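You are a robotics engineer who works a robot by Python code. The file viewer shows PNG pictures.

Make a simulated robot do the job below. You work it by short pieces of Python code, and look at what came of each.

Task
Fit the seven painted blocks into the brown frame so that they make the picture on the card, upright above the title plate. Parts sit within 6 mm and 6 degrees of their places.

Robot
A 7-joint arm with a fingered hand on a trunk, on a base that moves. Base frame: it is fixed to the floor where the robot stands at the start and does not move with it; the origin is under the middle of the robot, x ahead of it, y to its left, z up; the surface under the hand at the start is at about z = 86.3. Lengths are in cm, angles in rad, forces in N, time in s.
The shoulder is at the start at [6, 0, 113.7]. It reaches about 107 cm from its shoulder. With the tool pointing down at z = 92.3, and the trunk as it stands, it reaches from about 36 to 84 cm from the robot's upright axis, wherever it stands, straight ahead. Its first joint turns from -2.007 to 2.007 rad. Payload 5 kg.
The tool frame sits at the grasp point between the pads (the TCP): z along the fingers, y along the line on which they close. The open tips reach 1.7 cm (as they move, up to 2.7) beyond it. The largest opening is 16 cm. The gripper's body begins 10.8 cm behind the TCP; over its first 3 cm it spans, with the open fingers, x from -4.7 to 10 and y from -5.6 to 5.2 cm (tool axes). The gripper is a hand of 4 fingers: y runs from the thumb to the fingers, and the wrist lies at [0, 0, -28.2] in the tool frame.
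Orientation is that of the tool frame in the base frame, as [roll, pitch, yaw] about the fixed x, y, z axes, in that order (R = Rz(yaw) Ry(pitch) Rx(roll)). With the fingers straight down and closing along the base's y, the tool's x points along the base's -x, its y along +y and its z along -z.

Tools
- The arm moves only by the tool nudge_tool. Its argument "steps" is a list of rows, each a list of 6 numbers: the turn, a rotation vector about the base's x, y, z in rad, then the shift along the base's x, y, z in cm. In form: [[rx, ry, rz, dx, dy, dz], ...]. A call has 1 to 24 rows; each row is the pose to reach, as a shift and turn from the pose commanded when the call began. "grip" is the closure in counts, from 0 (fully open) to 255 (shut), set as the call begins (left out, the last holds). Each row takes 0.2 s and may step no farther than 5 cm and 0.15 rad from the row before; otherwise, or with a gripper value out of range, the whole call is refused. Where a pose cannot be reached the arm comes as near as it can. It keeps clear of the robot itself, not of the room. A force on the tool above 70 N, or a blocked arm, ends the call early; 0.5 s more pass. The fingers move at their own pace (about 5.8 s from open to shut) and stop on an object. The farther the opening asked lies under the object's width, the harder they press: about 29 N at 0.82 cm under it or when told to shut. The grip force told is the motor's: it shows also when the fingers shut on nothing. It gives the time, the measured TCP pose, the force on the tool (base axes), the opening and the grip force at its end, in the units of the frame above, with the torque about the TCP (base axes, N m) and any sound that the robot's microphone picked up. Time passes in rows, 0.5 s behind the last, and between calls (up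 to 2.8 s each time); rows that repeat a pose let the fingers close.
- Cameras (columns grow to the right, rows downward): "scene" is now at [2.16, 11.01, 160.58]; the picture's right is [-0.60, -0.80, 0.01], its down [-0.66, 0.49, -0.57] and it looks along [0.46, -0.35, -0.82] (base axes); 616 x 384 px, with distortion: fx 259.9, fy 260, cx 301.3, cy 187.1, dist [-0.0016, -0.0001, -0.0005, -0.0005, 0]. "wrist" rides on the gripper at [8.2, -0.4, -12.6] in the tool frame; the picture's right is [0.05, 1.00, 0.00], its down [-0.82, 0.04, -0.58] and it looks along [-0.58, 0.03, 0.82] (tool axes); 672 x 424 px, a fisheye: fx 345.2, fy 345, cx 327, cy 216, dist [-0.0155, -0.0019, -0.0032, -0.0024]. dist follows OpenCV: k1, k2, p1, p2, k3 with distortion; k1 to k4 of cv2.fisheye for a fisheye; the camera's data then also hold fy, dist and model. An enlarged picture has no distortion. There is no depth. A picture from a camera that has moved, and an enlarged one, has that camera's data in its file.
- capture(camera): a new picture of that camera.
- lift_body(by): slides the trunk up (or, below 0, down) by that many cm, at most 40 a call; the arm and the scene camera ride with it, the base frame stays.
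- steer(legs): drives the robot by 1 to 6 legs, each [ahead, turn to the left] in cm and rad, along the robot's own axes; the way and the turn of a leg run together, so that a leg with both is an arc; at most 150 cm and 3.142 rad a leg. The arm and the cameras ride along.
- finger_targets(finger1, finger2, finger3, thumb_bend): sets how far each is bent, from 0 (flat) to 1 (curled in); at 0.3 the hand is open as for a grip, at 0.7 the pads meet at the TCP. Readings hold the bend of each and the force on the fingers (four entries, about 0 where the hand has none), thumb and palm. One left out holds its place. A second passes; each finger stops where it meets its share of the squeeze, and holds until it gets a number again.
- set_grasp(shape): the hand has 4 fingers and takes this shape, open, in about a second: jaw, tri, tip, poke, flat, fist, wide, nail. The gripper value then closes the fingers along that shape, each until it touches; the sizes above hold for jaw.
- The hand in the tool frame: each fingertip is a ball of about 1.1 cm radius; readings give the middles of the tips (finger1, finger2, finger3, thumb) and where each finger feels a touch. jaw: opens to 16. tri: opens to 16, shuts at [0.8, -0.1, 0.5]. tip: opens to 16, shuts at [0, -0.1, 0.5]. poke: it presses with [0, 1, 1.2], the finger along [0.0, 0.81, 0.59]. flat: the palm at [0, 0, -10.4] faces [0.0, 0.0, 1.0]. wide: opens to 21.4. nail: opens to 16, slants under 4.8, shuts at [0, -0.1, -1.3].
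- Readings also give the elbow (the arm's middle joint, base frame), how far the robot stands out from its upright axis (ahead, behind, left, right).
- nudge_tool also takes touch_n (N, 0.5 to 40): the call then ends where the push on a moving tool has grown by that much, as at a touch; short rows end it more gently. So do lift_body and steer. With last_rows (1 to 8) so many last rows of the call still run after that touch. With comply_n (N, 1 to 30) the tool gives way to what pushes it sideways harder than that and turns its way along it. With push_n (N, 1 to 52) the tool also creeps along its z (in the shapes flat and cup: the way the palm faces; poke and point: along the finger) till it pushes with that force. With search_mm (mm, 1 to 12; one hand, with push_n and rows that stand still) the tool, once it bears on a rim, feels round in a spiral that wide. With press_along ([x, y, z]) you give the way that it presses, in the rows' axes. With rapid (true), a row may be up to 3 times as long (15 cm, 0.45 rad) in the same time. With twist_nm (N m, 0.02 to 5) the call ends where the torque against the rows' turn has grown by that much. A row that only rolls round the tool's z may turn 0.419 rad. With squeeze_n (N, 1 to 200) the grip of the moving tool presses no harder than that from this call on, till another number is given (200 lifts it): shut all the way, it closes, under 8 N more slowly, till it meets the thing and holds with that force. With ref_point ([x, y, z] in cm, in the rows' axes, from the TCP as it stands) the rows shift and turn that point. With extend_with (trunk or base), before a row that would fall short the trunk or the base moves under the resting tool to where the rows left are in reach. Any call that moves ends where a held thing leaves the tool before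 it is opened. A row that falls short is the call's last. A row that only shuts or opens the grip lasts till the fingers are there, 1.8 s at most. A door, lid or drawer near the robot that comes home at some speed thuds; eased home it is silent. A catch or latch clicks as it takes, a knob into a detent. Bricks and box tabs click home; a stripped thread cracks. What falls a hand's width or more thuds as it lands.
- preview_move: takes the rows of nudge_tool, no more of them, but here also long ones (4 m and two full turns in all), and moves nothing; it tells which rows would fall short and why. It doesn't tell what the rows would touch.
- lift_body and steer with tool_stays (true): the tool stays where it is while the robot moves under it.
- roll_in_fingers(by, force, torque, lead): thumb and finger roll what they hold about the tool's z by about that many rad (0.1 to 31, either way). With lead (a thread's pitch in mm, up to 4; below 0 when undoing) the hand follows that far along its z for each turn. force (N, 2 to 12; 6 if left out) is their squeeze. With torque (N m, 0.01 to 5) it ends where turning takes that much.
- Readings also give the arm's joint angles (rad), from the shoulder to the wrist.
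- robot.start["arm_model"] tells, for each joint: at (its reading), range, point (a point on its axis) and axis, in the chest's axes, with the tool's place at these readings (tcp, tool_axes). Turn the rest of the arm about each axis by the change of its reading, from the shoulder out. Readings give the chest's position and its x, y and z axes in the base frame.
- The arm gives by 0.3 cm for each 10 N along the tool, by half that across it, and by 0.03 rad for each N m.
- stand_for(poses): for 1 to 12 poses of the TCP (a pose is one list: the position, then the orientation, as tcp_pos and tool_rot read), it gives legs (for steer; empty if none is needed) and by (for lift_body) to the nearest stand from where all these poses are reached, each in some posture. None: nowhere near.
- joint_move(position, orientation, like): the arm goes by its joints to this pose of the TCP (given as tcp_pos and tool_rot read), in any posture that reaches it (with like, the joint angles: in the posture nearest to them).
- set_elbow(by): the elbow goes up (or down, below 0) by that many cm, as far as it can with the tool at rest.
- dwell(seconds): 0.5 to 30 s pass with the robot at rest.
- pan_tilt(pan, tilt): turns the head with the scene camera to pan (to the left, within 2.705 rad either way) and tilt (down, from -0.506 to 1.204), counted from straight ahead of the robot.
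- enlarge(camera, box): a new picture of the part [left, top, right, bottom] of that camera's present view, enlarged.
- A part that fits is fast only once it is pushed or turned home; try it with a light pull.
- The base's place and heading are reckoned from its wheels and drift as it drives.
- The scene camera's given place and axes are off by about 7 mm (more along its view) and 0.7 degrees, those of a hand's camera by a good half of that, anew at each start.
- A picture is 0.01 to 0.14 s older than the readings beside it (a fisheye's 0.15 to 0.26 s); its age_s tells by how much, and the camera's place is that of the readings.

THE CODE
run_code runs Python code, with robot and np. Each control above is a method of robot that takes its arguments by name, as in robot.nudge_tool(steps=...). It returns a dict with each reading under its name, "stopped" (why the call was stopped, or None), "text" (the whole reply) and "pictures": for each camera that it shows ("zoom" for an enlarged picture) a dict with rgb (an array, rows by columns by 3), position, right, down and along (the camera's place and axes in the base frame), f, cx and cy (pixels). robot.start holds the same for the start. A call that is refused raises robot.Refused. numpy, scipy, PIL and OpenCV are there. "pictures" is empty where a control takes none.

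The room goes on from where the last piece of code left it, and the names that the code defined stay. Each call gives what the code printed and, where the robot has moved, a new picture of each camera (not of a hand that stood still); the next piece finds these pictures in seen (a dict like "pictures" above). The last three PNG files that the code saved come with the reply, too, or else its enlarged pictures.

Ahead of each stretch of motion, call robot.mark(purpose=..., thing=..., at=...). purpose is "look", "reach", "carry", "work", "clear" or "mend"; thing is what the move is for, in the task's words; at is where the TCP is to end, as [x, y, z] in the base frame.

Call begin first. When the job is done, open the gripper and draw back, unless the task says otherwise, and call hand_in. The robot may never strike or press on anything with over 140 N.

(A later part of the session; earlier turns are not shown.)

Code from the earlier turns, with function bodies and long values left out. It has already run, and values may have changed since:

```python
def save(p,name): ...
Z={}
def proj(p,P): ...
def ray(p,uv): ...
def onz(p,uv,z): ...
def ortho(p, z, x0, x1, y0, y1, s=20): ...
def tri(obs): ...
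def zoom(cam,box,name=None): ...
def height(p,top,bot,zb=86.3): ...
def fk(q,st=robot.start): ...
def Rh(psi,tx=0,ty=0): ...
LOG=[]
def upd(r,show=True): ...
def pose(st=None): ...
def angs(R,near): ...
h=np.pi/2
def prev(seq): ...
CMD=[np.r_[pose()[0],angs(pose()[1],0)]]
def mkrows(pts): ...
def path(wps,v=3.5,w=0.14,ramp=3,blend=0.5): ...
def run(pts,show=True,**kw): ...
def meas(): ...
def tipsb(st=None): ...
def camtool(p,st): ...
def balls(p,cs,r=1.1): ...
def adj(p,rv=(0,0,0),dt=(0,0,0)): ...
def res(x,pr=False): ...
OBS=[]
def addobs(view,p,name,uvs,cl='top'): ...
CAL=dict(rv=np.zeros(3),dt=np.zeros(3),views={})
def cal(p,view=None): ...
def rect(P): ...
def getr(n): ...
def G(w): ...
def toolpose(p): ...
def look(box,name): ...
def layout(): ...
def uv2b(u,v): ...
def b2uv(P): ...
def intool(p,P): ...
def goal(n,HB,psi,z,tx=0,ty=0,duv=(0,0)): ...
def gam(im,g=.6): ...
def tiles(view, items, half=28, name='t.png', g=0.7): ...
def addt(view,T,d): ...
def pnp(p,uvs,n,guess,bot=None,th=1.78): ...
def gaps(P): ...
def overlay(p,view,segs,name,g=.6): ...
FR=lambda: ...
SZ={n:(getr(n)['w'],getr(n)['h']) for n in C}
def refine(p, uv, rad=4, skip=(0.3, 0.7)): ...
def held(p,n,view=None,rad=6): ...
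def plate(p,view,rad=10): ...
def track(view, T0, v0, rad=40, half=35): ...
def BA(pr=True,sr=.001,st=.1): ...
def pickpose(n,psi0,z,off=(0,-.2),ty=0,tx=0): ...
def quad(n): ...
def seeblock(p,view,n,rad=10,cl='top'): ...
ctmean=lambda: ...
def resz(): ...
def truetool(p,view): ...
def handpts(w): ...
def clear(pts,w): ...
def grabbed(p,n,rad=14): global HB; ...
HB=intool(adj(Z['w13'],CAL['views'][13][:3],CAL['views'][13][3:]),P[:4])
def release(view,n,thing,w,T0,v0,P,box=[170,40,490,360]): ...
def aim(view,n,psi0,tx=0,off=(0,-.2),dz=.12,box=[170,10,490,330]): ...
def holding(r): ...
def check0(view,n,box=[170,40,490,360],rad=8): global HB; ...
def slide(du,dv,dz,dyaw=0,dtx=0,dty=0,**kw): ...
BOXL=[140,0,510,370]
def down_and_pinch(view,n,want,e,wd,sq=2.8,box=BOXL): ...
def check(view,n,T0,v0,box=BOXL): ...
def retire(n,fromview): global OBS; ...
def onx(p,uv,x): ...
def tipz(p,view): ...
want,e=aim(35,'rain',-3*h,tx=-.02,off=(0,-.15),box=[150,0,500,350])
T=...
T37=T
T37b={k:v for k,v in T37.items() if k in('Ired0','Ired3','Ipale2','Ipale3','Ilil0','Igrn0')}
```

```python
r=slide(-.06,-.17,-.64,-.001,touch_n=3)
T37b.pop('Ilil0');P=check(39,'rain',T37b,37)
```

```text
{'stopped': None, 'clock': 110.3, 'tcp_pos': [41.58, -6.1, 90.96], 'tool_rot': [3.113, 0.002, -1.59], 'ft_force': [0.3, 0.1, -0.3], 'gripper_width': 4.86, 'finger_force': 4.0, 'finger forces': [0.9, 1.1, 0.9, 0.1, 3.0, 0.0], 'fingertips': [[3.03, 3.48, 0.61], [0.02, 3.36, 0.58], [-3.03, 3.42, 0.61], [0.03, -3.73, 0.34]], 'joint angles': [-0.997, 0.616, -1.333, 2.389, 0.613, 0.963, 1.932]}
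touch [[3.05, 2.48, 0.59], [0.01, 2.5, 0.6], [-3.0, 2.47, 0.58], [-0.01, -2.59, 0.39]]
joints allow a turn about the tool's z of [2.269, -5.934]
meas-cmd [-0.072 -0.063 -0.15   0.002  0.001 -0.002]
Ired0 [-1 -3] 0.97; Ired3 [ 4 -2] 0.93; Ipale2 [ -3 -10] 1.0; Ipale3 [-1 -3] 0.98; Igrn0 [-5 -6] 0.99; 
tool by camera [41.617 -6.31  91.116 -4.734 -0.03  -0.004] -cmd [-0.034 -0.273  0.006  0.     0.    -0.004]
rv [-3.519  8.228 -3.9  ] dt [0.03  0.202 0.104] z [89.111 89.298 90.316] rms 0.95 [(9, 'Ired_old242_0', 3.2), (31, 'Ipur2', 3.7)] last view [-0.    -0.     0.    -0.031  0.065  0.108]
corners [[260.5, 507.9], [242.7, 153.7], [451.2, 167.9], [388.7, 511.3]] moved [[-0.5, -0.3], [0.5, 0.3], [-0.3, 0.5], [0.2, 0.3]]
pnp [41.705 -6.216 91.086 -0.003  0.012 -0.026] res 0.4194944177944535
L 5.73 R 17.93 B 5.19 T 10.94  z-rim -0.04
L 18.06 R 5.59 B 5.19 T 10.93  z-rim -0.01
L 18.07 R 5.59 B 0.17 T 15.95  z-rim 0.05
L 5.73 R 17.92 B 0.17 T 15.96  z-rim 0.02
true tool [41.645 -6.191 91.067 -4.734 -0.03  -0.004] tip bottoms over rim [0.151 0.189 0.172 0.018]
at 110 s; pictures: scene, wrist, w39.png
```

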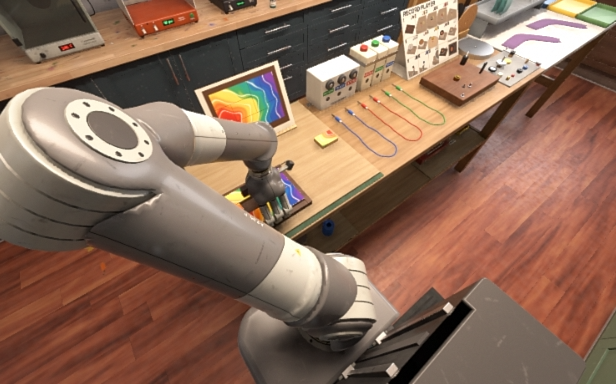

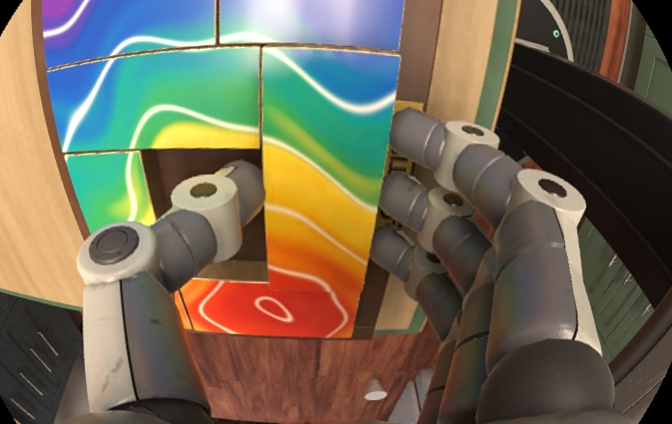

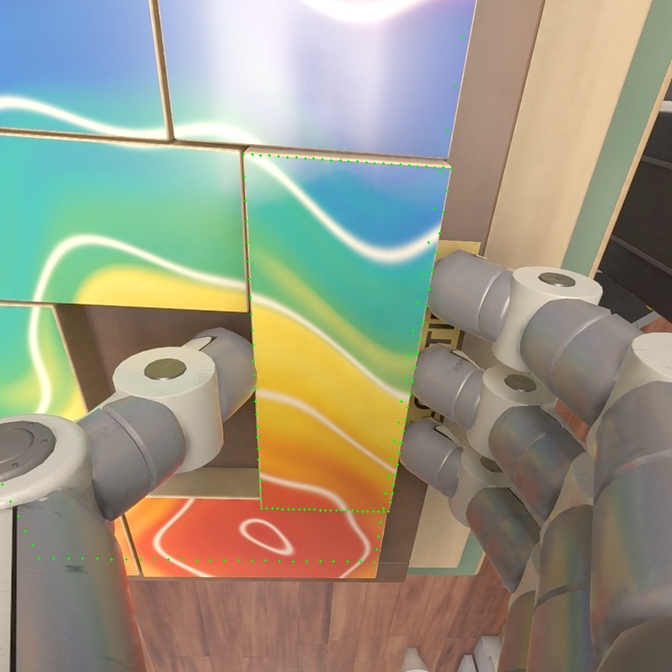

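```python
r=slide(-.03,-.06,-.15)
P[:,:2]+=uv2b(-.03,-.06)-uv2b(0,0)
release(40,'rain','rainbow painted block',6.7,T37b,37,P,BOXL)
```

```text
{'stopped': None, 'clock': 110.8, 'tcp_pos': [41.57, -5.95, 91.08], 'tool_rot': [3.113, 0.002, -1.59], 'ft_force': [1.2, 0.5, 1.4], 'gripper_width': 4.86, 'finger_force': 3.2, 'finger forces': [1.0, 2.9, 1.0, 0.0, 3.2, 0.0], 'fingertips': [[3.01, 3.41, 0.56], [0.02, 3.36, 0.58], [-3.03, 3.42, 0.61], [0.03, -3.73, 0.34]], 'joint angles': [-0.997, 0.616, -1.332, 2.391, 0.616, 0.96, 1.93]}
touch [[3.11, 2.6, 0.67], [0.11, 2.91, 1.29], [-3.06, 2.5, 0.58], [-0.08, -2.6, 0.37]]
joints allow a turn about the tool's z of [2.269, -5.934]
meas-cmd [-0.022  0.056  0.12   0.002  0.001 -0.002]
{'stopped': None, 'clock': 112.3, 'tcp_pos': [41.56, -6.0, 90.8], 'tool_rot': [3.113, 0.002, -1.59], 'ft_force': [0.7, -0.2, 0.4], 'gripper_width': 6.79, 'finger_force': 0.0, 'finger forces': [0.0, 0.0, 0.0, 0.0, 0.1, 0.1], 'fingertips': [[2.99, 4.48, 0.64], [0.0, 4.59, 0.57], [-3.0, 4.49, 0.65], [-0.05, -4.61, 0.33]], 'joint angles': [-0.995, 0.616, -1.328, 2.393, 0.621, 0.958, 1.929]}
mean force [0.3, 0.36, 1.26]
joints allow a turn about the tool's z of [2.269, -5.934]
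meas-cmd [-0.032  0.006 -0.16   0.002  0.001 -0.002]
tool by camera [41.54  -6.094 90.847 -4.733 -0.031 -0.005] -cmd [-0.052 -0.088 -0.113  0.001 -0.001 -0.005]
Ired0 [3 2] 0.97; Ired3 [4 2] 0.91; Ipale2 [5 2] 0.99; Ipale3 [3 2] 0.98; Igrn0 [3 1] 0.98; 
pnp [41.756 -6.218 90.49   0.014  0.002 -0.018] res 0.5902212186304041
L 5.71 R 17.95 B 5.21 T 10.91  z-rim 1.27
L 18.04 R 5.62 B 5.32 T 10.81  z-rim 1.09
L 18.08 R 5.57 B 0.30 T 15.83  z-rim 1.11
L 5.75 R 17.91 B 0.19 T 15.93  z-rim 1.28
rv [-3.515  8.272 -3.916] dt [0.027 0.203 0.101] z [89.114 89.3   90.319] rms 0.94 [(9, 'Ired_old242_0', 3.2), (31, 'Ipur2', 3.7)] last view [ 0.     0.     0.    -0.048 -0.018  0.006]
at 112 s; pictures: scene, wrist, w40.png
```

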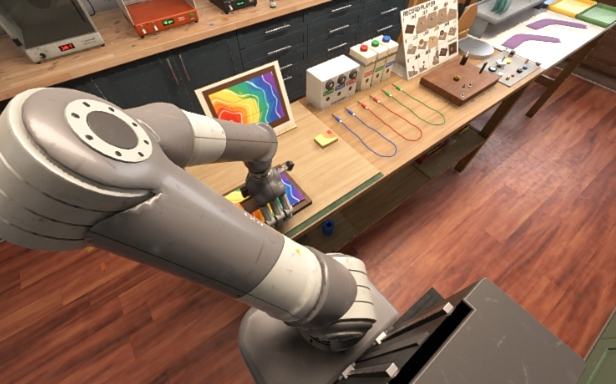

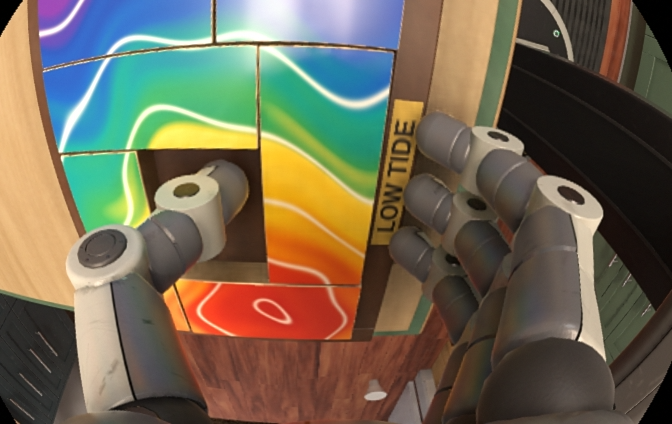

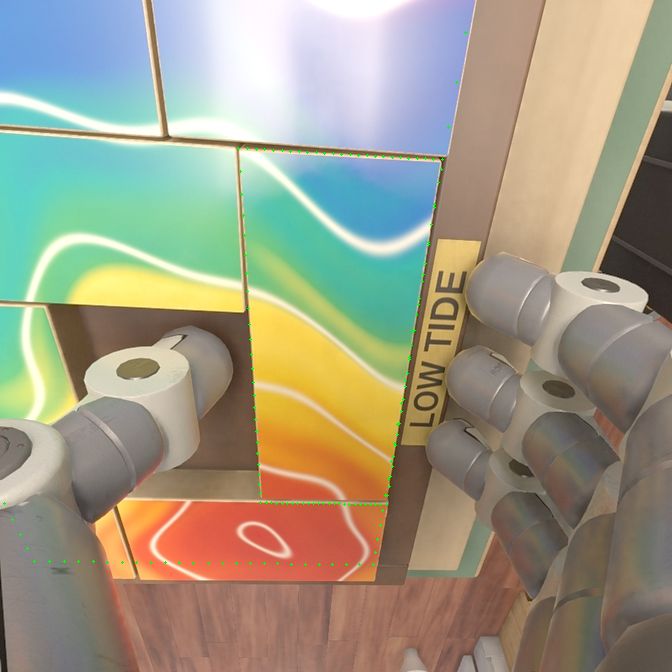

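```python
OBS[:]=[o for o in OBS if o[3][:-1]!='Irain']
a=zoom('wrist',[120,130,300,310],'pk')
b=zoom('wrist',[240,10,420,190],'pk2')
```

```text
at 112 s; pictures: pk.png, pk2.png
```

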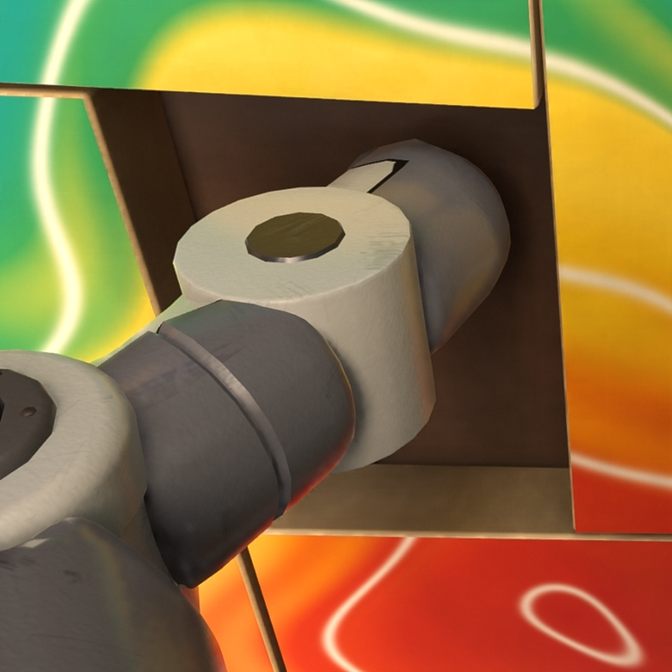

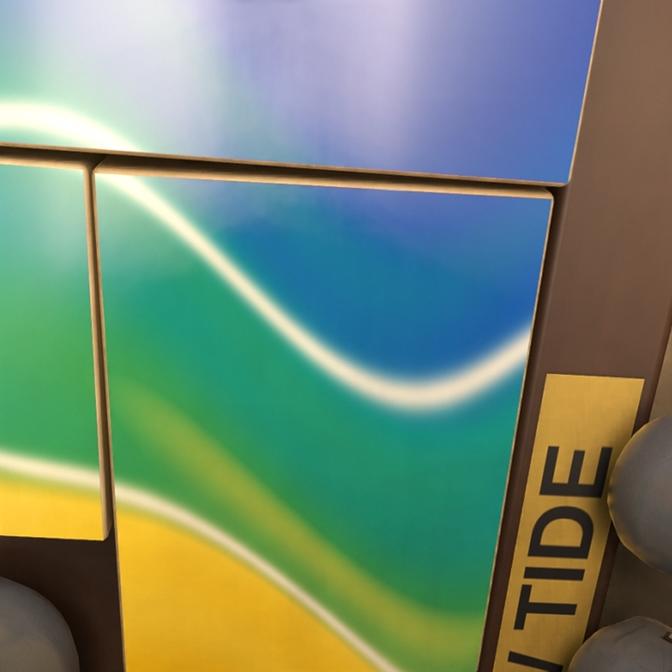

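```python
zi=CAL['z']['in'];q=cal(Z['pk'],40)
print('rain top edge');gaps(onz(q,[(546,108),(574,531)],zi))
print('pale edge');gaps(onz(q,[(89,95),(244,550),(279,671)],zi))
print('grn edge');gaps(onz(q,[(89,87),(537,107)],zi))
print('red edge');gaps(onz(q,[(255,533),(574,538)],zi))
print('rain end');gaps(onz(cal(Z['pk2'],40),[(92,171),(554,196)],zi));print(SZ['yel'])
```

```text
rain top edge
L 13.69 R 9.97 B 5.30 T 10.83  z-rim 1.02
L 5.66 R 17.99 B 5.20 T 10.92  z-rim 1.02
pale edge
L 13.58 R 10.07 B 11.12 T 5.00  z-rim 1.02
L 5.02 R 18.63 B 10.97 T 5.15  z-rim 1.02
L 1.58 R 22.08 B 11.03 T 5.09  z-rim 1.02
grn edge
L 13.69 R 9.96 B 11.09 T 5.03  z-rim 1.02
L 13.70 R 9.96 B 5.41 T 10.71  z-rim 1.02
red edge
L 5.46 R 18.20 B 10.70 T 5.43  z-rim 1.02
L 5.48 R 18.17 B 5.21 T 10.92  z-rim 1.02
rain end
L 17.98 R 5.68 B 5.33 T 10.79  z-rim 1.02
L 18.04 R 5.62 B 0.27 T 15.85  z-rim 1.02
(7.893, 5.62)
at 112 s; pictures: none, as the robot has not moved
```

```python
t=truetool(Z['w40'],40);th=Rh(*t[3:])@np.array([0,-4.62+1.3,.4])+t[:3];B=b2uv(th)[0,1]+getr('F')['h']/2;print(B,th)
dv=5.03-B;c=CMD[0];D=np.r_[uv2b(0,dv)-uv2b(0,0),0,0,0,0]
robot.mark(purpose='work',thing='rainbow painted block',at=list(map(float,(c+D)[:3])))
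r=run([c+D*s for s in (.3,.6,.85,1)],touch_n=2.5)
a=zoom('wrist',[100,130,280,310],'pk');b=zoom('wrist',[220,10,400,190],'pk2');track(41,T37b,37);BA()
```

```text
5.886792020238288 [44.892 -6.169 90.327]
{'stopped': None, 'clock': 113.5, 'tcp_pos': [40.56, -6.02, 90.85], 'tool_rot': [3.113, 0.002, -1.59], 'ft_force': [0.3, 0.5, -0.3], 'gripper_width': 6.79, 'finger_force': 0.0, 'finger forces': [0.0, 0.1, 0.0, 0.0, 0.4, 0.0], 'fingertips': [[2.99, 4.48, 0.64], [0.0, 4.59, 0.57], [-3.0, 4.49, 0.65], [-0.05, -4.61, 0.33]], 'joint angles': [-1.018, 0.604, -1.347, 2.421, 0.623, 0.942, 1.927]}
touch [None, None, None, [-0.01, -3.41, 0.56]]
joints allow a turn about the tool's z of [2.269, -5.934]
meas-cmd [-0.176 -0.037 -0.11   0.002  0.001 -0.002]
Ired0 [0 1] 0.92; Ired3 [0 0] 0.92; Ipale2 [-2  0] 1.0; Ipale3 [0 1] 0.75; Igrn0 [-2  0] 0.96; 
rv [-3.534  8.293 -3.905] dt [0.027 0.202 0.101] z [89.114 89.301 90.319] rms 0.94 [(9, 'Ired_old242_0', 3.2), (31, 'Ipur2', 3.6)] last view [-0.    -0.     0.001  0.005 -0.002  0.021]
at 114 s; pictures: scene, wrist, pk.png, pk2.png
```

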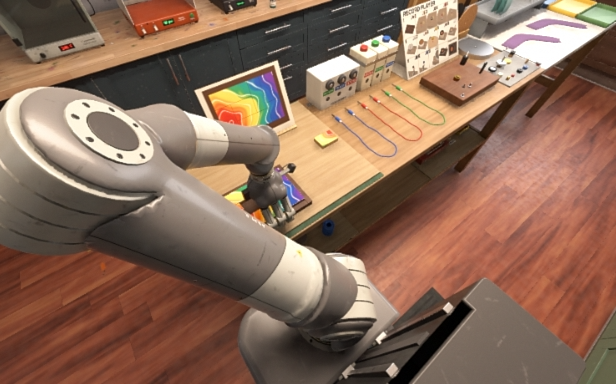

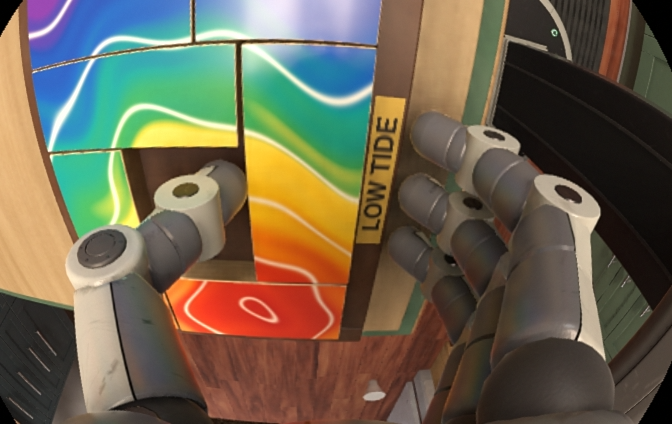

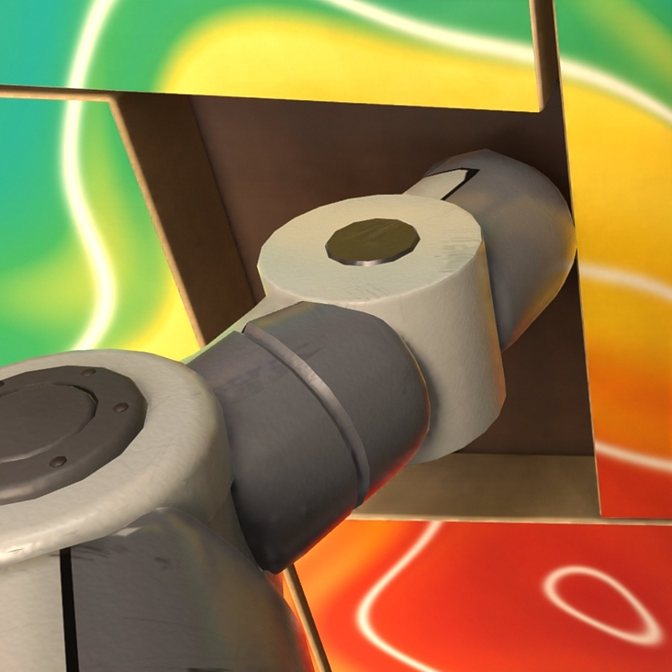

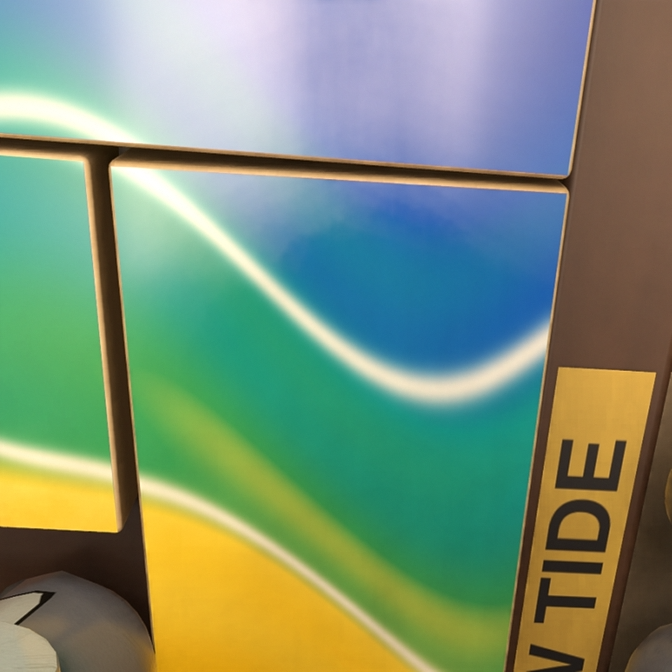

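```python
q=cal(Z['pk'],41);zi=CAL['z']['in']
print('rain top edge');gaps(onz(q,[(562,110),(601,516)],zi))
print('pale edge');gaps(onz(q,[(113,98),(200,345),(335,671)],zi))
print('grn edge');gaps(onz(q,[(113,91),(541,111)],zi))
print('red edge');gaps(onz(q,[(335,517),(601,522)],zi))
g=pickpose('yel',-3*h,91.8,off=(0,-.15),tx=-.008);c=CMD[0]
robot.mark(purpose='reach',thing='yellow and orange painted block',at=[g[0],g[1],89.3])
pts=path([[c[0]+.6,c[1],95,c[3],c[4]],[g[0],g[1],94.8,g[3],g[4]],g],v=3.8,ramp=3);print(len(pts),clear(pts,6.8).min(),pts[:4,:3])
r=run(pts)
want,e=aim(42,'yel',-3*h,tx=-.008,off=(0,-.15),dz=.17,box=[150,0,500,350])
```

```text
rain top edge
L 13.71 R 9.95 B 5.12 T 11.00  z-rim 1.02
L 5.65 R 18.00 B 5.03 T 11.09  z-rim 1.02
pale edge
L 13.58 R 10.08 B 11.13 T 4.99  z-rim 1.02
L 9.38 R 14.28 B 11.16 T 4.96  z-rim 1.02
L 0.82 R 22.84 B 10.82 T 5.31  z-rim 1.02
grn edge
L 13.68 R 9.98 B 11.10 T 5.02  z-rim 1.02
L 13.68 R 9.98 B 5.41 T 10.71  z-rim 1.02
red edge
L 5.48 R 18.18 B 9.86 T 6.26  z-rim 1.02
L 5.49 R 18.16 B 5.04 T 11.08  z-rim 1.02
15 8.2 [[ 40.861  -5.983  91.8  ]
 [ 41.224  -6.138  93.809]
 [ 42.478  -8.736  94.983]
 [ 43.873 -12.099  94.967]]
{'stopped': None, 'clock': 117.0, 'tcp_pos': [56.41, -42.53, 91.71], 'tool_rot': [3.13, 0.003, -1.599], 'ft_force': [0.0, 0.2, -0.1], 'gripper_width': 6.79, 'finger_force': 0.1, 'finger forces': [0.0, 0.0, 0.1, 0.1, 0.0, 0.1], 'fingertips': [[2.99, 4.48, 0.64], [0.0, 4.59, 0.57], [-3.02, 4.38, 0.64], [-0.05, -4.61, 0.33]], 'joint angles': [0.159, 1.014, -0.967, 1.367, 0.445, 1.419, 1.559]}
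joints allow a turn about the tool's z of [2.269, -5.411]
meas-cmd [-0.106  0.044 -0.09   0.001 -0.004 -0.003]
tool by camera [ 56.309 -42.7    91.65   -4.74   -0.013  -0.001] -cmd [-0.207 -0.126 -0.15   0.001 -0.005 -0.001]
yel [[429.8, 251.1], [397.6, 456.0], [251.1, 450.8], [238.9, 240.6]] moved [[4.9, 2.5], [4.7, -0.8], [4.2, -0.3], [6.5, 4.4]]
rv [-3.54   8.114 -3.378] dt [0.027 0.209 0.094] z [89.128 89.314 90.332] rms 0.94 [(9, 'Ired_old242_0', 3.2), (31, 'Ipur2', 3.6)] last view [-0.    -0.     0.    -0.126 -0.006 -0.1  ]
{'c': array([ 56.633, -42.554,  89.128]), 'yaw': 3.1119, 'w': 7.866, 'h': 5.619} err [-0.075 -0.184 -0.074  0.001 -0.005 -0.001] reading err [-0.106  0.044 -0.09   0.001 -0.004 -0.003]
in tool [-0.208 -0.22   2.596] want [ 56.487 -42.55   89.298  -4.742  -0.008   0.   ]
at 117 s; pictures: scene, wrist, w42.png
```

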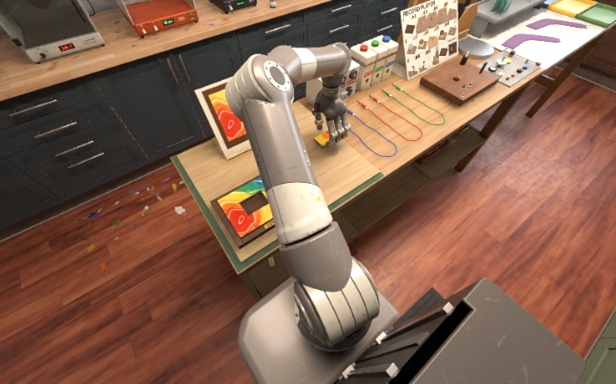

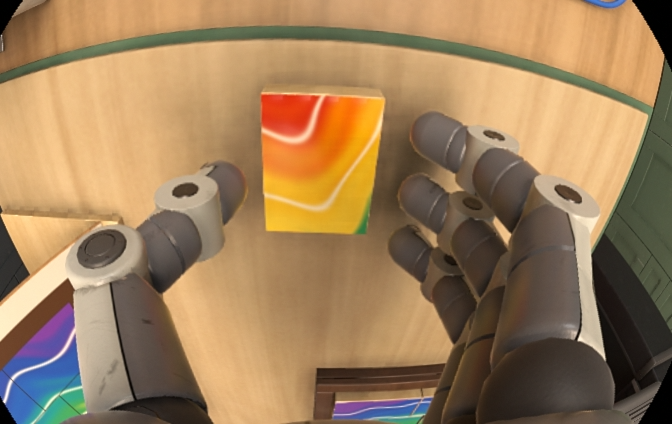

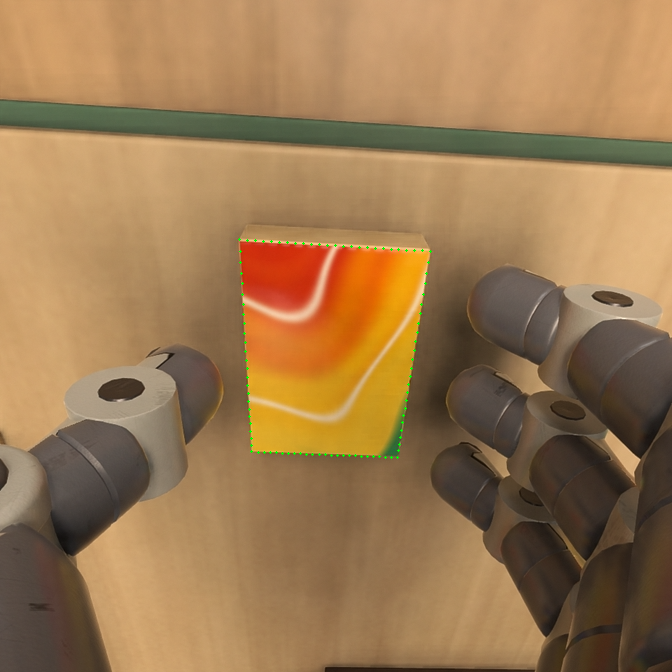

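```python
down_and_pinch(43,'yel',want+[0,0,.03,0,0,0],e,SZ['yel'][1],sq=3.5)
```

```text
{'stopped': None, 'clock': 118.5, 'tcp_pos': [56.6, -42.36, 89.2], 'tool_rot': [3.14, 0.001, -1.599], 'ft_force': [0.1, 0.5, 0.8], 'gripper_width': 6.79, 'finger_force': 0.0, 'finger forces': [0.0, 0.1, 0.0, 0.0, 0.0, 0.0], 'fingertips': [[2.99, 4.48, 0.64], [0.0, 4.59, 0.57], [-3.02, 4.38, 0.64], [-0.05, -4.61, 0.33]], 'joint angles': [0.162, 1.04, -0.946, 1.384, 0.494, 1.368, 1.559]}
joints allow a turn about the tool's z of [2.269, -5.411]
meas-cmd [ 0.06   0.061 -0.168  0.002  0.001 -0.002]
{'stopped': None, 'clock': 120.0, 'tcp_pos': [56.57, -42.38, 89.24], 'tool_rot': [3.14, 0.001, -1.599], 'ft_force': [0.0, -0.1, 0.3], 'gripper_width': 5.45, 'finger_force': 3.8, 'finger forces': [0.6, 0.9, 0.9, 0.0, 2.5, 0.0], 'fingertips': [[3.06, 3.79, 0.61], [-0.08, 3.8, 0.54], [-2.96, 3.8, 0.7], [0.03, -4.0, 0.42]], 'joint angles': [0.162, 1.04, -0.946, 1.384, 0.494, 1.368, 1.559]}
mean force [0.02, -0.03, -0.08]
touch [[3.03, 2.88, 0.59], [0.02, 2.8, 0.61], [-2.91, 2.8, 0.58], [0.07, -2.86, 0.41]]
joints allow a turn about the tool's z of [2.269, -5.411]
meas-cmd [ 0.03   0.041 -0.128  0.002  0.001 -0.002]
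tool by camera [ 56.648 -42.397  89.104  -4.74    0.001  -0.002] -cmd [ 0.109  0.023 -0.264  0.003  0.004 -0.003]
pnp [ 56.662 -42.45   89.055   0.012   0.005   3.112] res 0.5625795987725724
HB [[ 3.98   2.802  0.004]
 [-3.885  2.788  0.115]
 [-3.876 -2.831  0.093]
 [ 3.99  -2.817 -0.018]] [ 0.052 -0.014  0.049]
at 120 s; pictures: scene, wrist, w43.png
```

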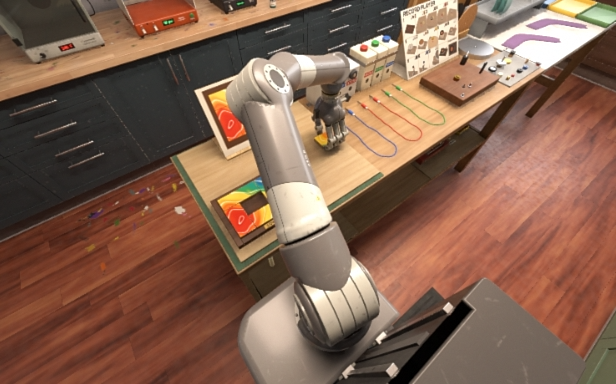

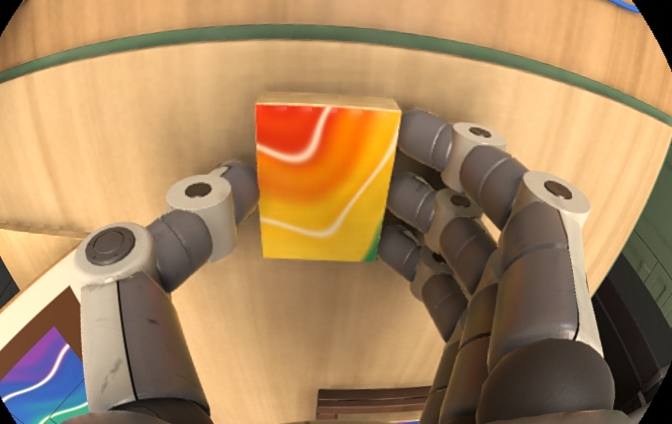

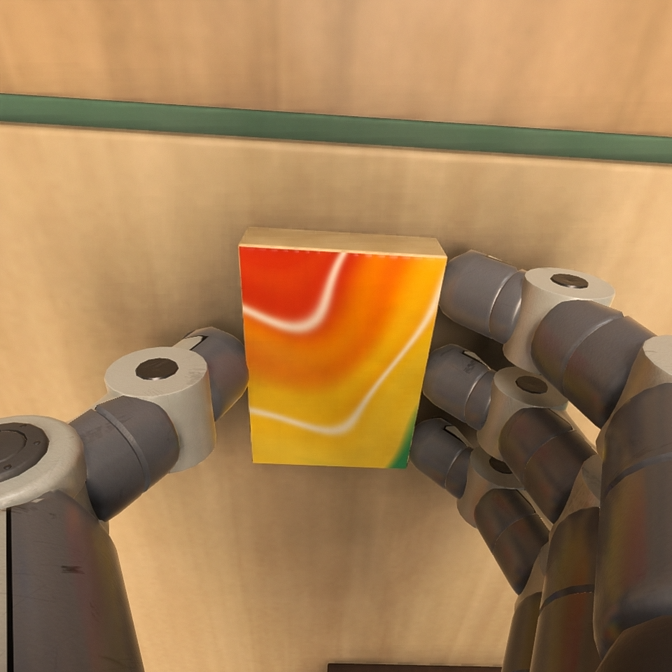

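```python
F=getr('F');tgt=np.array([9.585-F['w']/2,8.08-F['h']/2])
g=goal('yel',HB,-h,92.62,tx=-.003,duv=tgt-layout()['yel'])+[.12,0,0,.008,0,0];c=CMD[0];print(g)
robot.mark(purpose='carry',thing='yellow and orange painted block',at=[g[0],g[1],92.1])
pts=path([[c[0],c[1],95,*c[3:]],[c[0]-1.8,c[1]+6,95.5,c[3]+.5,c[4]]],v=2.3);print(len(pts),clear(pts,5.6).min())
r=run(pts)
if holding(r):
    pts=path([[g[0],g[1],95.5,g[3],g[4]],g],v=1.9,w=.145,ramp=2,blend=.4);print(len(pts),clear(pts,5.6).min())
    r=run(pts)
    PT=CAL['pts'];T=tiles(44,{k:PT[k] for k in ['Ired0','Ired1','Ired2','Ipale3','Ipur1','Ipur2','Ilil1','Ilil2','Fp0','Fp1','Fp2','Fp3']})
    look(BOXL,'w44')
```

```text
[47.274 -4.104 92.62  -1.588 -0.003  0.   ]
8 7.9
{'stopped': None, 'clock': 121.9, 'tcp_pos': [54.59, -36.45, 95.55], 'tool_rot': [3.134, 0.007, -1.099], 'ft_force': [-1.0, 0.0, -1.0], 'gripper_width': 5.39, 'finger_force': 3.7, 'finger forces': [0.6, 0.9, 0.9, 0.0, 2.4, 0.0], 'fingertips': [[3.06, 3.79, 0.61], [-0.06, 3.79, 0.71], [-2.96, 3.8, 0.7], [0.03, -4.0, 0.42]], 'joint angles': [0.052, 0.798, -0.901, 1.576, 0.319, 1.306, 1.182]}
touch [[2.98, 2.83, 0.63], [0.05, 2.84, 0.63], [-2.97, 2.76, 0.68], [-0.03, -2.86, 0.38]]
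joints allow a turn about the tool's z of [2.967, -5.061]
meas-cmd [-0.15  -0.029  0.05   0.002 -0.005 -0.007]
22 12.2
{'stopped': None, 'clock': 126.7, 'tcp_pos': [47.05, -3.96, 92.54], 'tool_rot': [-3.141, 0.003, 1.551], 'ft_force': [0.7, 0.0, -0.9], 'gripper_width': 5.39, 'finger_force': 3.5, 'finger forces': [0.6, 1.0, 0.9, 0.1, 2.5, 0.0], 'fingertips': [[3.06, 3.79, 0.61], [-0.06, 3.79, 0.71], [-2.96, 3.8, 0.7], [0.03, -4.0, 0.42]], 'joint angles': [-0.183, 0.257, -0.307, 2.257, -0.059, 0.733, -0.389]}
touch [[2.97, 2.79, 0.57], [-0.02, 2.78, 0.57], [-2.98, 2.83, 0.64], [0.03, -2.92, 0.32]]
joints allow a turn about the tool's z of [5.236, -3.316]
meas-cmd [-0.224  0.144 -0.08  -0.002  0.004 -0.003]
['Ired1', 'Ired2', 'Ipur1', 'Ipur2', 'Ilil1', 'Ilil2', 'Fp0', 'Fp1', 'Fp2', 'Fp3']
tool by camera [47.283 -4.115 92.447 -1.589  0.001 -0.002] -cmd [ 0.008 -0.011 -0.173 -0.001  0.004 -0.002]
at 127 s; pictures: scene, wrist, t.png, w44.png
```

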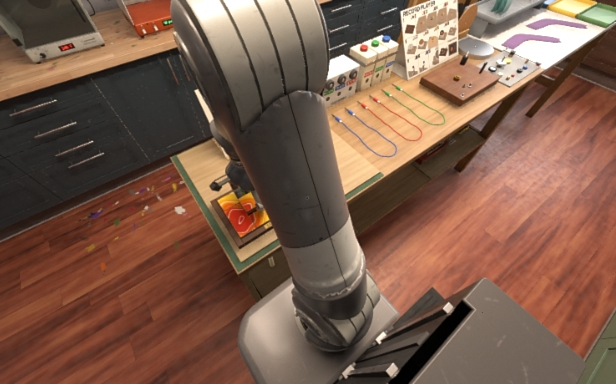

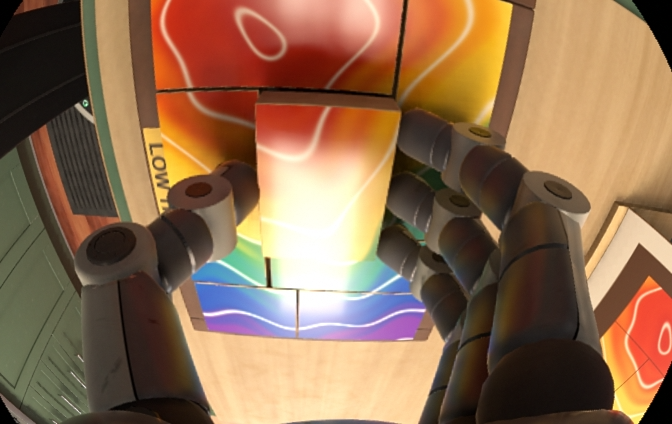

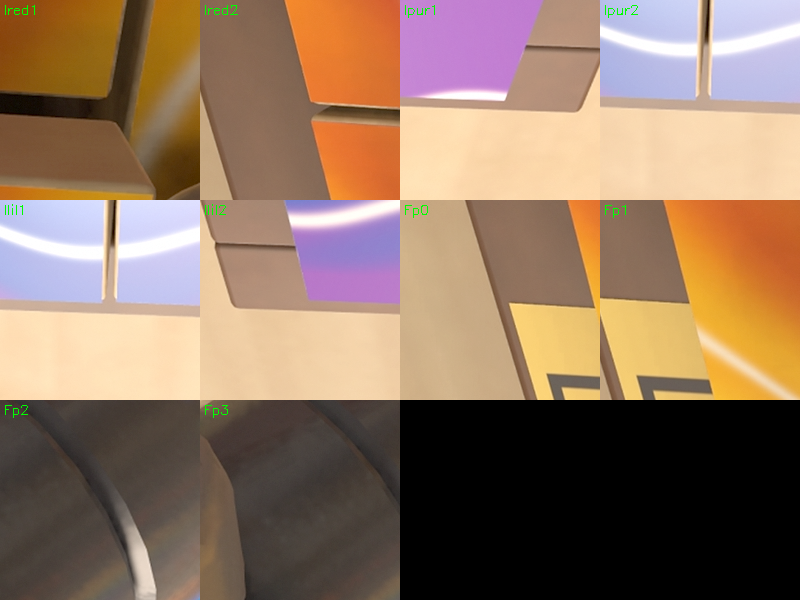

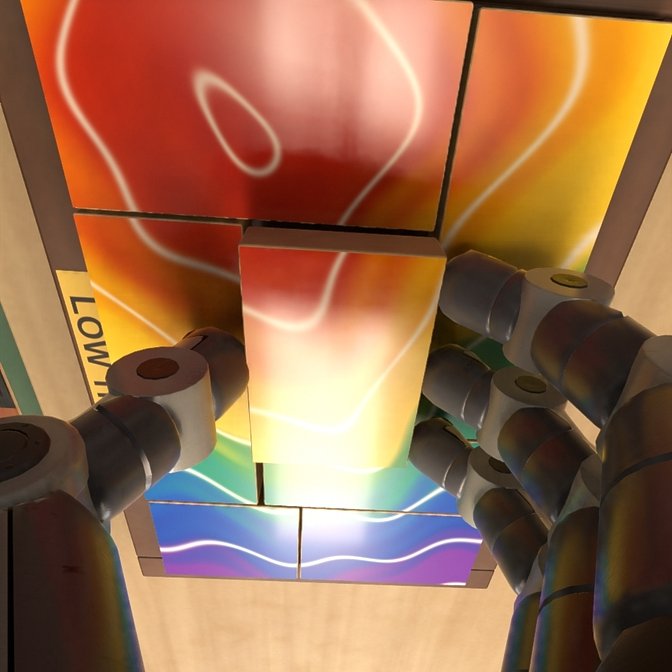

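```python
addt(44,T,{'Ired1':(110,99),'Ired2':(310,102),'Ipur1':(506,101),'Ipur2':(708,97),'Ilil1':(106,301),'Ilil2':(308,299),'Fp0':(509,303),'Fp1':(689,304)});T44=T;BA()
YUV=refine(Z['w43'],[(447,256),(408,469),(253,463),(238,245)],2);print(YUV,refine(Z['w44'],YUV,2))
def yelcheck(view):
    p=Z[f'w{view}'];uv=refine(p,YUV,1.5);print((uv-YUV).round(1).tolist())
    if abs(uv-YUV)[[0,3]].max()<1.5: uv=YUV
    P=pnp(cal(p,view),uv,'yel',[47,-4,92,0,0,0]);gaps(P[4:]);tipz(p,view);return P
P=yelcheck(44)
a=zoom('wrist',[235,30,425,220],'pk')
q=cal(Z['w44'],44);zi=CAL['z']['in']
print('rain');gaps(onz(q,[(243,224),(258,505)],zi));print('pale');gaps(onz(q,[(478,7),(441,235)],zi))
```

```text
rv [-3.431  8.02  -3.341] dt [0.025 0.21  0.094] z [89.127 89.314 90.331] rms 1.40 [(9, 'Ired_old242_0', 3.2), (31, 'Ipur2', 4.2), (44, 'Ipur2', 3.2), (44, 'Fp1', 18.2)] last view [-0.    -0.001  0.001 -0.067 -0.022 -0.016]
[[446.57  258.229]
 [406.074 468.425]
 [251.963 462.459]
 [238.583 246.285]] [[446.655 256.481]
 [405.617 468.156]
 [253.666 461.778]
 [236.86  243.431]]
[[0.2, -2.5], [-0.5, -0.3], [1.7, -0.7], [-1.4, -2.1]]
pnp [47.184 -3.991 92.407  0.009 -0.003 -0.017] res 0.5753211284330746
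L 5.54 R 18.10 B 10.89 T 5.23  z-rim 1.36
L 13.41 R 10.24 B 10.97 T 5.15  z-rim 1.29
L 13.46 R 10.18 B 5.35 T 10.76  z-rim 1.27
L 5.60 R 18.05 B 5.27 T 10.85  z-rim 1.34
true tool [47.204 -4.097 92.451 -1.59   0.001 -0.003] tip bottoms over rim [1.415 1.324 1.342 1.421]
rain
L 5.65 R 17.99 B 5.07 T 11.05  z-rim 1.02
L 18.03 R 5.62 B 5.07 T 11.04  z-rim 1.02
pale
L 0.23 R 23.42 B 10.98 T 5.13  z-rim 1.02
L 5.58 R 18.06 B 11.12 T 5.00  z-rim 1.02
at 127 s; pictures: pk.png
```

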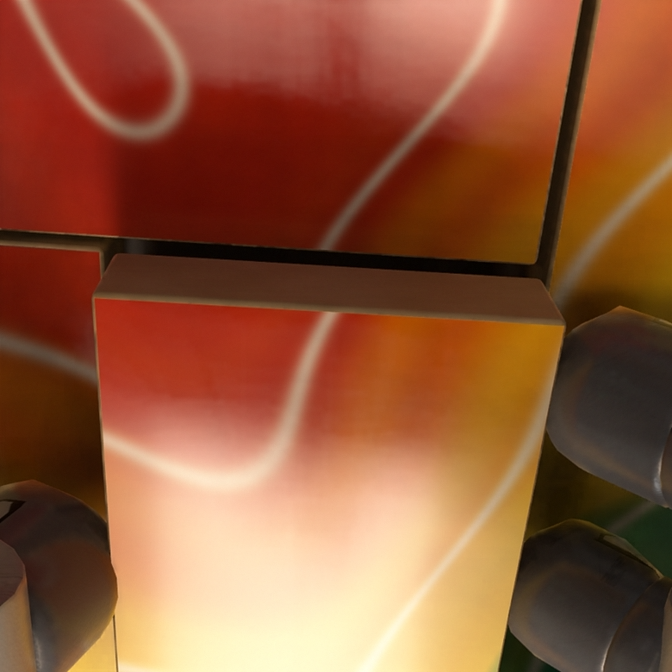

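```python
OBS[:]=[o for o in OBS if not(o[0]==44 and o[3]=='Fp1')];BA()
YUV=np.array([(446.7,256),(407,468.5),(252.7,462.3),(237.5,244.3)])
P=pnp(cal(Z['w44'],44),YUV,'yel',[47,-4,92,0,0,0]);gaps(P[4:]);print(proj(cal(Z['pk'],44),P))
q=cal(Z['pk'],44);print('bottom corners');gaps(onz(q,[(542,279),(115,253)],P[[4,7],2].mean()))
print('red');gaps(onz(q,[(106,236),(541,265)],zi));print('rain');gaps(onz(q,[(102,249)],zi));print('pale');gaps(onz(q,[(597,0),(549,281)],zi));print(getr('yel'))
```

```text
rv [-3.434  7.969 -3.383] dt [0.027 0.21  0.096] z [89.126 89.313 90.331] rms 0.96 [(9, 'Ired_old242_0', 3.2), (31, 'Ipur2', 4.2)] last view [-0.    -0.001  0.    -0.077 -0.012 -0.027]
pnp [47.181 -3.988 92.438  0.005 -0.002 -0.016] res 0.5308624958258861
L 5.54 R 18.10 B 10.88 T 5.24  z-rim 1.37
L 13.41 R 10.24 B 10.97 T 5.15  z-rim 1.33
L 13.47 R 10.18 B 5.35 T 10.77  z-rim 1.32
L 5.60 R 18.04 B 5.26 T 10.85  z-rim 1.36
[[565.417 320.34 ]
 [473.964 802.161]
 [126.735 788.173]
 [ 90.859 293.838]
 [540.562 276.398]
 [462.308 731.846]
 [142.056 718.23 ]
 [114.999 252.051]]
bottom corners
L 5.58 R 18.07 B 10.91 T 5.21  z-rim 1.37
L 5.61 R 18.03 B 5.26 T 10.85  z-rim 1.37
red
L 5.50 R 18.15 B 5.09 T 11.02  z-rim 1.02
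L 5.49 R 18.16 B 10.94 T 5.18  z-rim 1.02
rain
L 5.67 R 17.98 B 5.03 T 11.08  z-rim 1.02
pale
L 2.43 R 21.22 B 11.03 T 5.08  z-rim 1.02
L 5.69 R 17.95 B 11.08 T 5.03  z-rim 1.02
{'c': array([ 56.635, -42.555,  89.126]), 'yaw': 3.1118, 'w': 7.867, 'h': 5.619}
at 127 s; pictures: none, as the robot has not moved
```

```python
r=slide(.06,-.03,-.38,-.003,touch_n=2.5)
T44b={k:v for k,v in T44.items() if k in('Ired2','Ipur1','Ipur2','Ilil2','Fp0')}
look(BOXL,'w45');track(45,T44b,44);BA();P=yelcheck(45)
a=zoom('wrist',[235,30,425,220],'pk')
```

```text
{'stopped': None, 'clock': 128.0, 'tcp_pos': [47.17, -4.14, 92.18], 'tool_rot': [3.14, 0.0, 1.55], 'ft_force': [-0.2, -0.3, -0.5], 'gripper_width': 5.39, 'finger_force': 3.2, 'finger forces': [0.6, 0.9, 0.9, 0.0, 2.5, 0.0], 'fingertips': [[3.06, 3.79, 0.61], [-0.06, 3.79, 0.71], [-2.96, 3.8, 0.7], [0.03, -4.0, 0.42]], 'joint angles': [-0.176, 0.264, -0.305, 2.258, -0.051, 0.721, -0.394]}
touch [[3.0, 2.89, 0.67], [-0.04, 2.79, 0.56], [-3.02, 2.81, 0.73], [0.03, -2.9, 0.42]]
joints allow a turn about the tool's z of [5.236, -3.316]
meas-cmd [-0.073  0.024 -0.06  -0.     0.001  0.   ]
tool by camera [47.267 -4.254 92.079 -1.591  0.    -0.001] -cmd [ 0.024 -0.09  -0.161  0.     0.003 -0.001]
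Ired2 [ 7 -5] 0.99; Ipur1 [ 4 -7] 0.99; Ipur2 [ 5 -7] 0.99; Ilil2 [ 5 -5] 1.0; Fp0 [ 6 -4] 1.0; 
rv [-3.46   7.917 -3.352] dt [0.026 0.21  0.096] z [89.123 89.31  90.328] rms 0.98 [(9, 'Ired_old242_0', 3.2), (31, 'Ipur2', 4.7)] last view [-0.001 -0.     0.001 -0.049  0.06  -0.04 ]
[[0.1, 0.8], [-2.0, 2.6], [0.9, -0.7], [-0.8, -1.1]]
pnp [47.198 -4.184 92.127  0.006 -0.003 -0.018] res 0.5308625051278568
L 5.74 R 17.90 B 10.91 T 5.21  z-rim 1.07
L 13.61 R 10.04 B 10.98 T 5.13  z-rim 1.02
L 13.66 R 9.98 B 5.36 T 10.75  z-rim 1.00
L 5.80 R 17.85 B 5.29 T 10.82  z-rim 1.05
true tool [47.213 -4.289 92.152 -1.591  0.    -0.002] tip bottoms over rim [1.125 1.031 1.047 1.123]
at 128 s; pictures: scene, wrist, w45.png, pk.png
```

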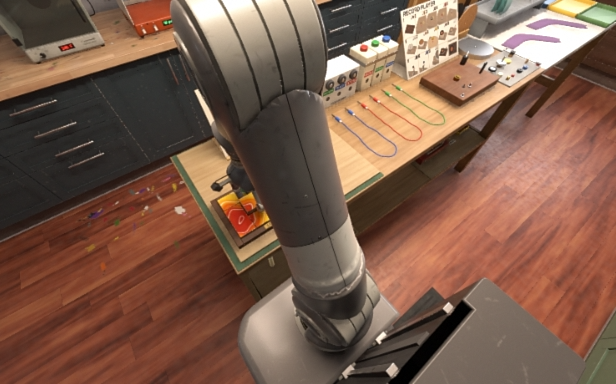

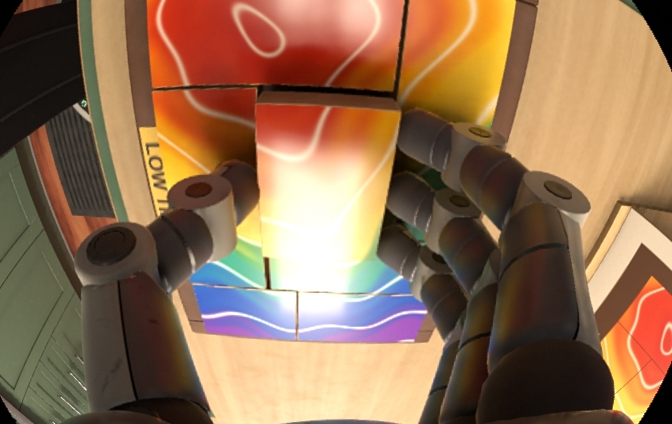

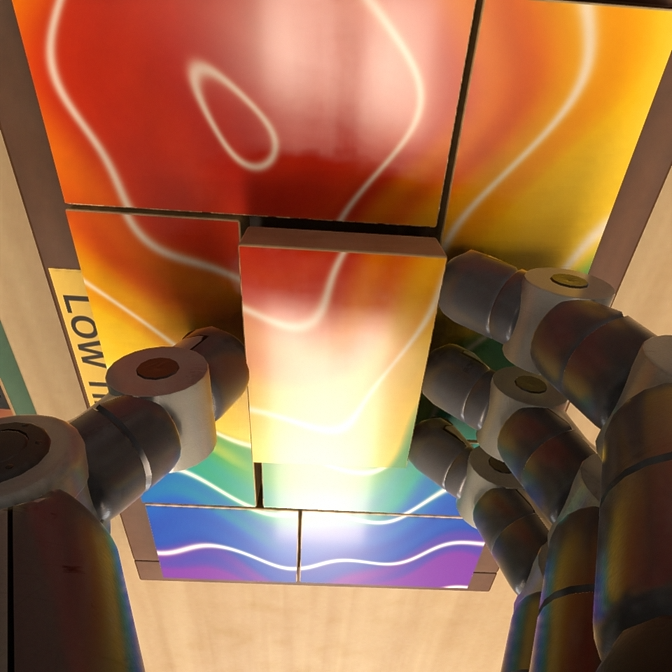

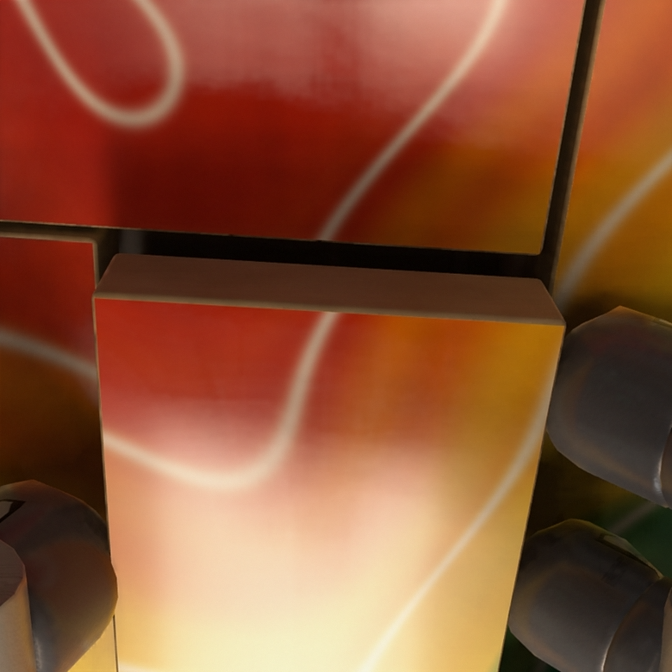

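```python
c=CMD[0];D=np.r_[uv2b(-.13,-.04)-uv2b(0,0),-.13,-.002,0,0]
r=run([c+D*[1,1,.3,1,1,1],c+D])
look(BOXL,'w46');track(46,T44b,44);BA();P=yelcheck(46)
a=zoom('wrist',[235,30,425,220],'pk')
```

```text
{'stopped': None, 'clock': 128.4, 'tcp_pos': [47.08, -4.13, 92.13], 'tool_rot': [3.139, 0.001, 1.551], 'ft_force': [-0.1, 0.5, -0.3], 'gripper_width': 5.39, 'finger_force': 3.5, 'finger forces': [0.5, 1.0, 0.9, 0.0, 2.5, 0.0], 'fingertips': [[3.06, 3.79, 0.61], [-0.06, 3.79, 0.71], [-2.96, 3.8, 0.7], [0.03, -4.0, 0.42]], 'joint angles': [-0.18, 0.265, -0.305, 2.26, -0.051, 0.719, -0.391]}
touch [[3.0, 2.78, 0.63], [0.08, 2.71, 0.5], [-3.01, 2.81, 0.71], [0.03, -2.94, 0.42]]
joints allow a turn about the tool's z of [5.236, -3.316]
meas-cmd [-0.126 -0.098  0.02   0.003  0.    -0.001]
tool by camera [47.008 -4.113 92.178 -1.591  0.002 -0.001] -cmd [-0.198 -0.081  0.068  0.002  0.005 -0.001]
Ired2 [-25 -13] 0.99; Ipur1 [-11  -6] 0.99; Ipur2 [-14  -5] 0.99; Ilil2 [-16  -4] 1.0; Fp0 [-22 -10] 0.99; 
rv [-3.506  7.934 -3.391] dt [0.03  0.214 0.094] z [89.125 89.312 90.331] rms 0.98 [(9, 'Ired_old242_0', 3.2), (31, 'Ipur2', 5.1)] last view [-0.001 -0.     0.001  0.2    0.086  0.085]
[[0.1, 0.8], [-1.4, -0.6], [1.0, -0.2], [-0.8, -1.1]]
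pnp [47.2   -4.132 92.144  0.006 -0.002 -0.018] res 0.5308625214792073
L 5.70 R 17.95 B 10.91 T 5.20  z-rim 1.08
L 13.56 R 10.09 B 10.99 T 5.13  z-rim 1.04
L 13.61 R 10.03 B 5.37 T 10.75  z-rim 1.02
L 5.75 R 17.90 B 5.30 T 10.82  z-rim 1.07
true tool [47.211 -4.235 92.164 -1.591  0.001 -0.002] tip bottoms over rim [1.131 1.038 1.054 1.137]
at 128 s; pictures: scene, wrist, w46.png, pk.png
```

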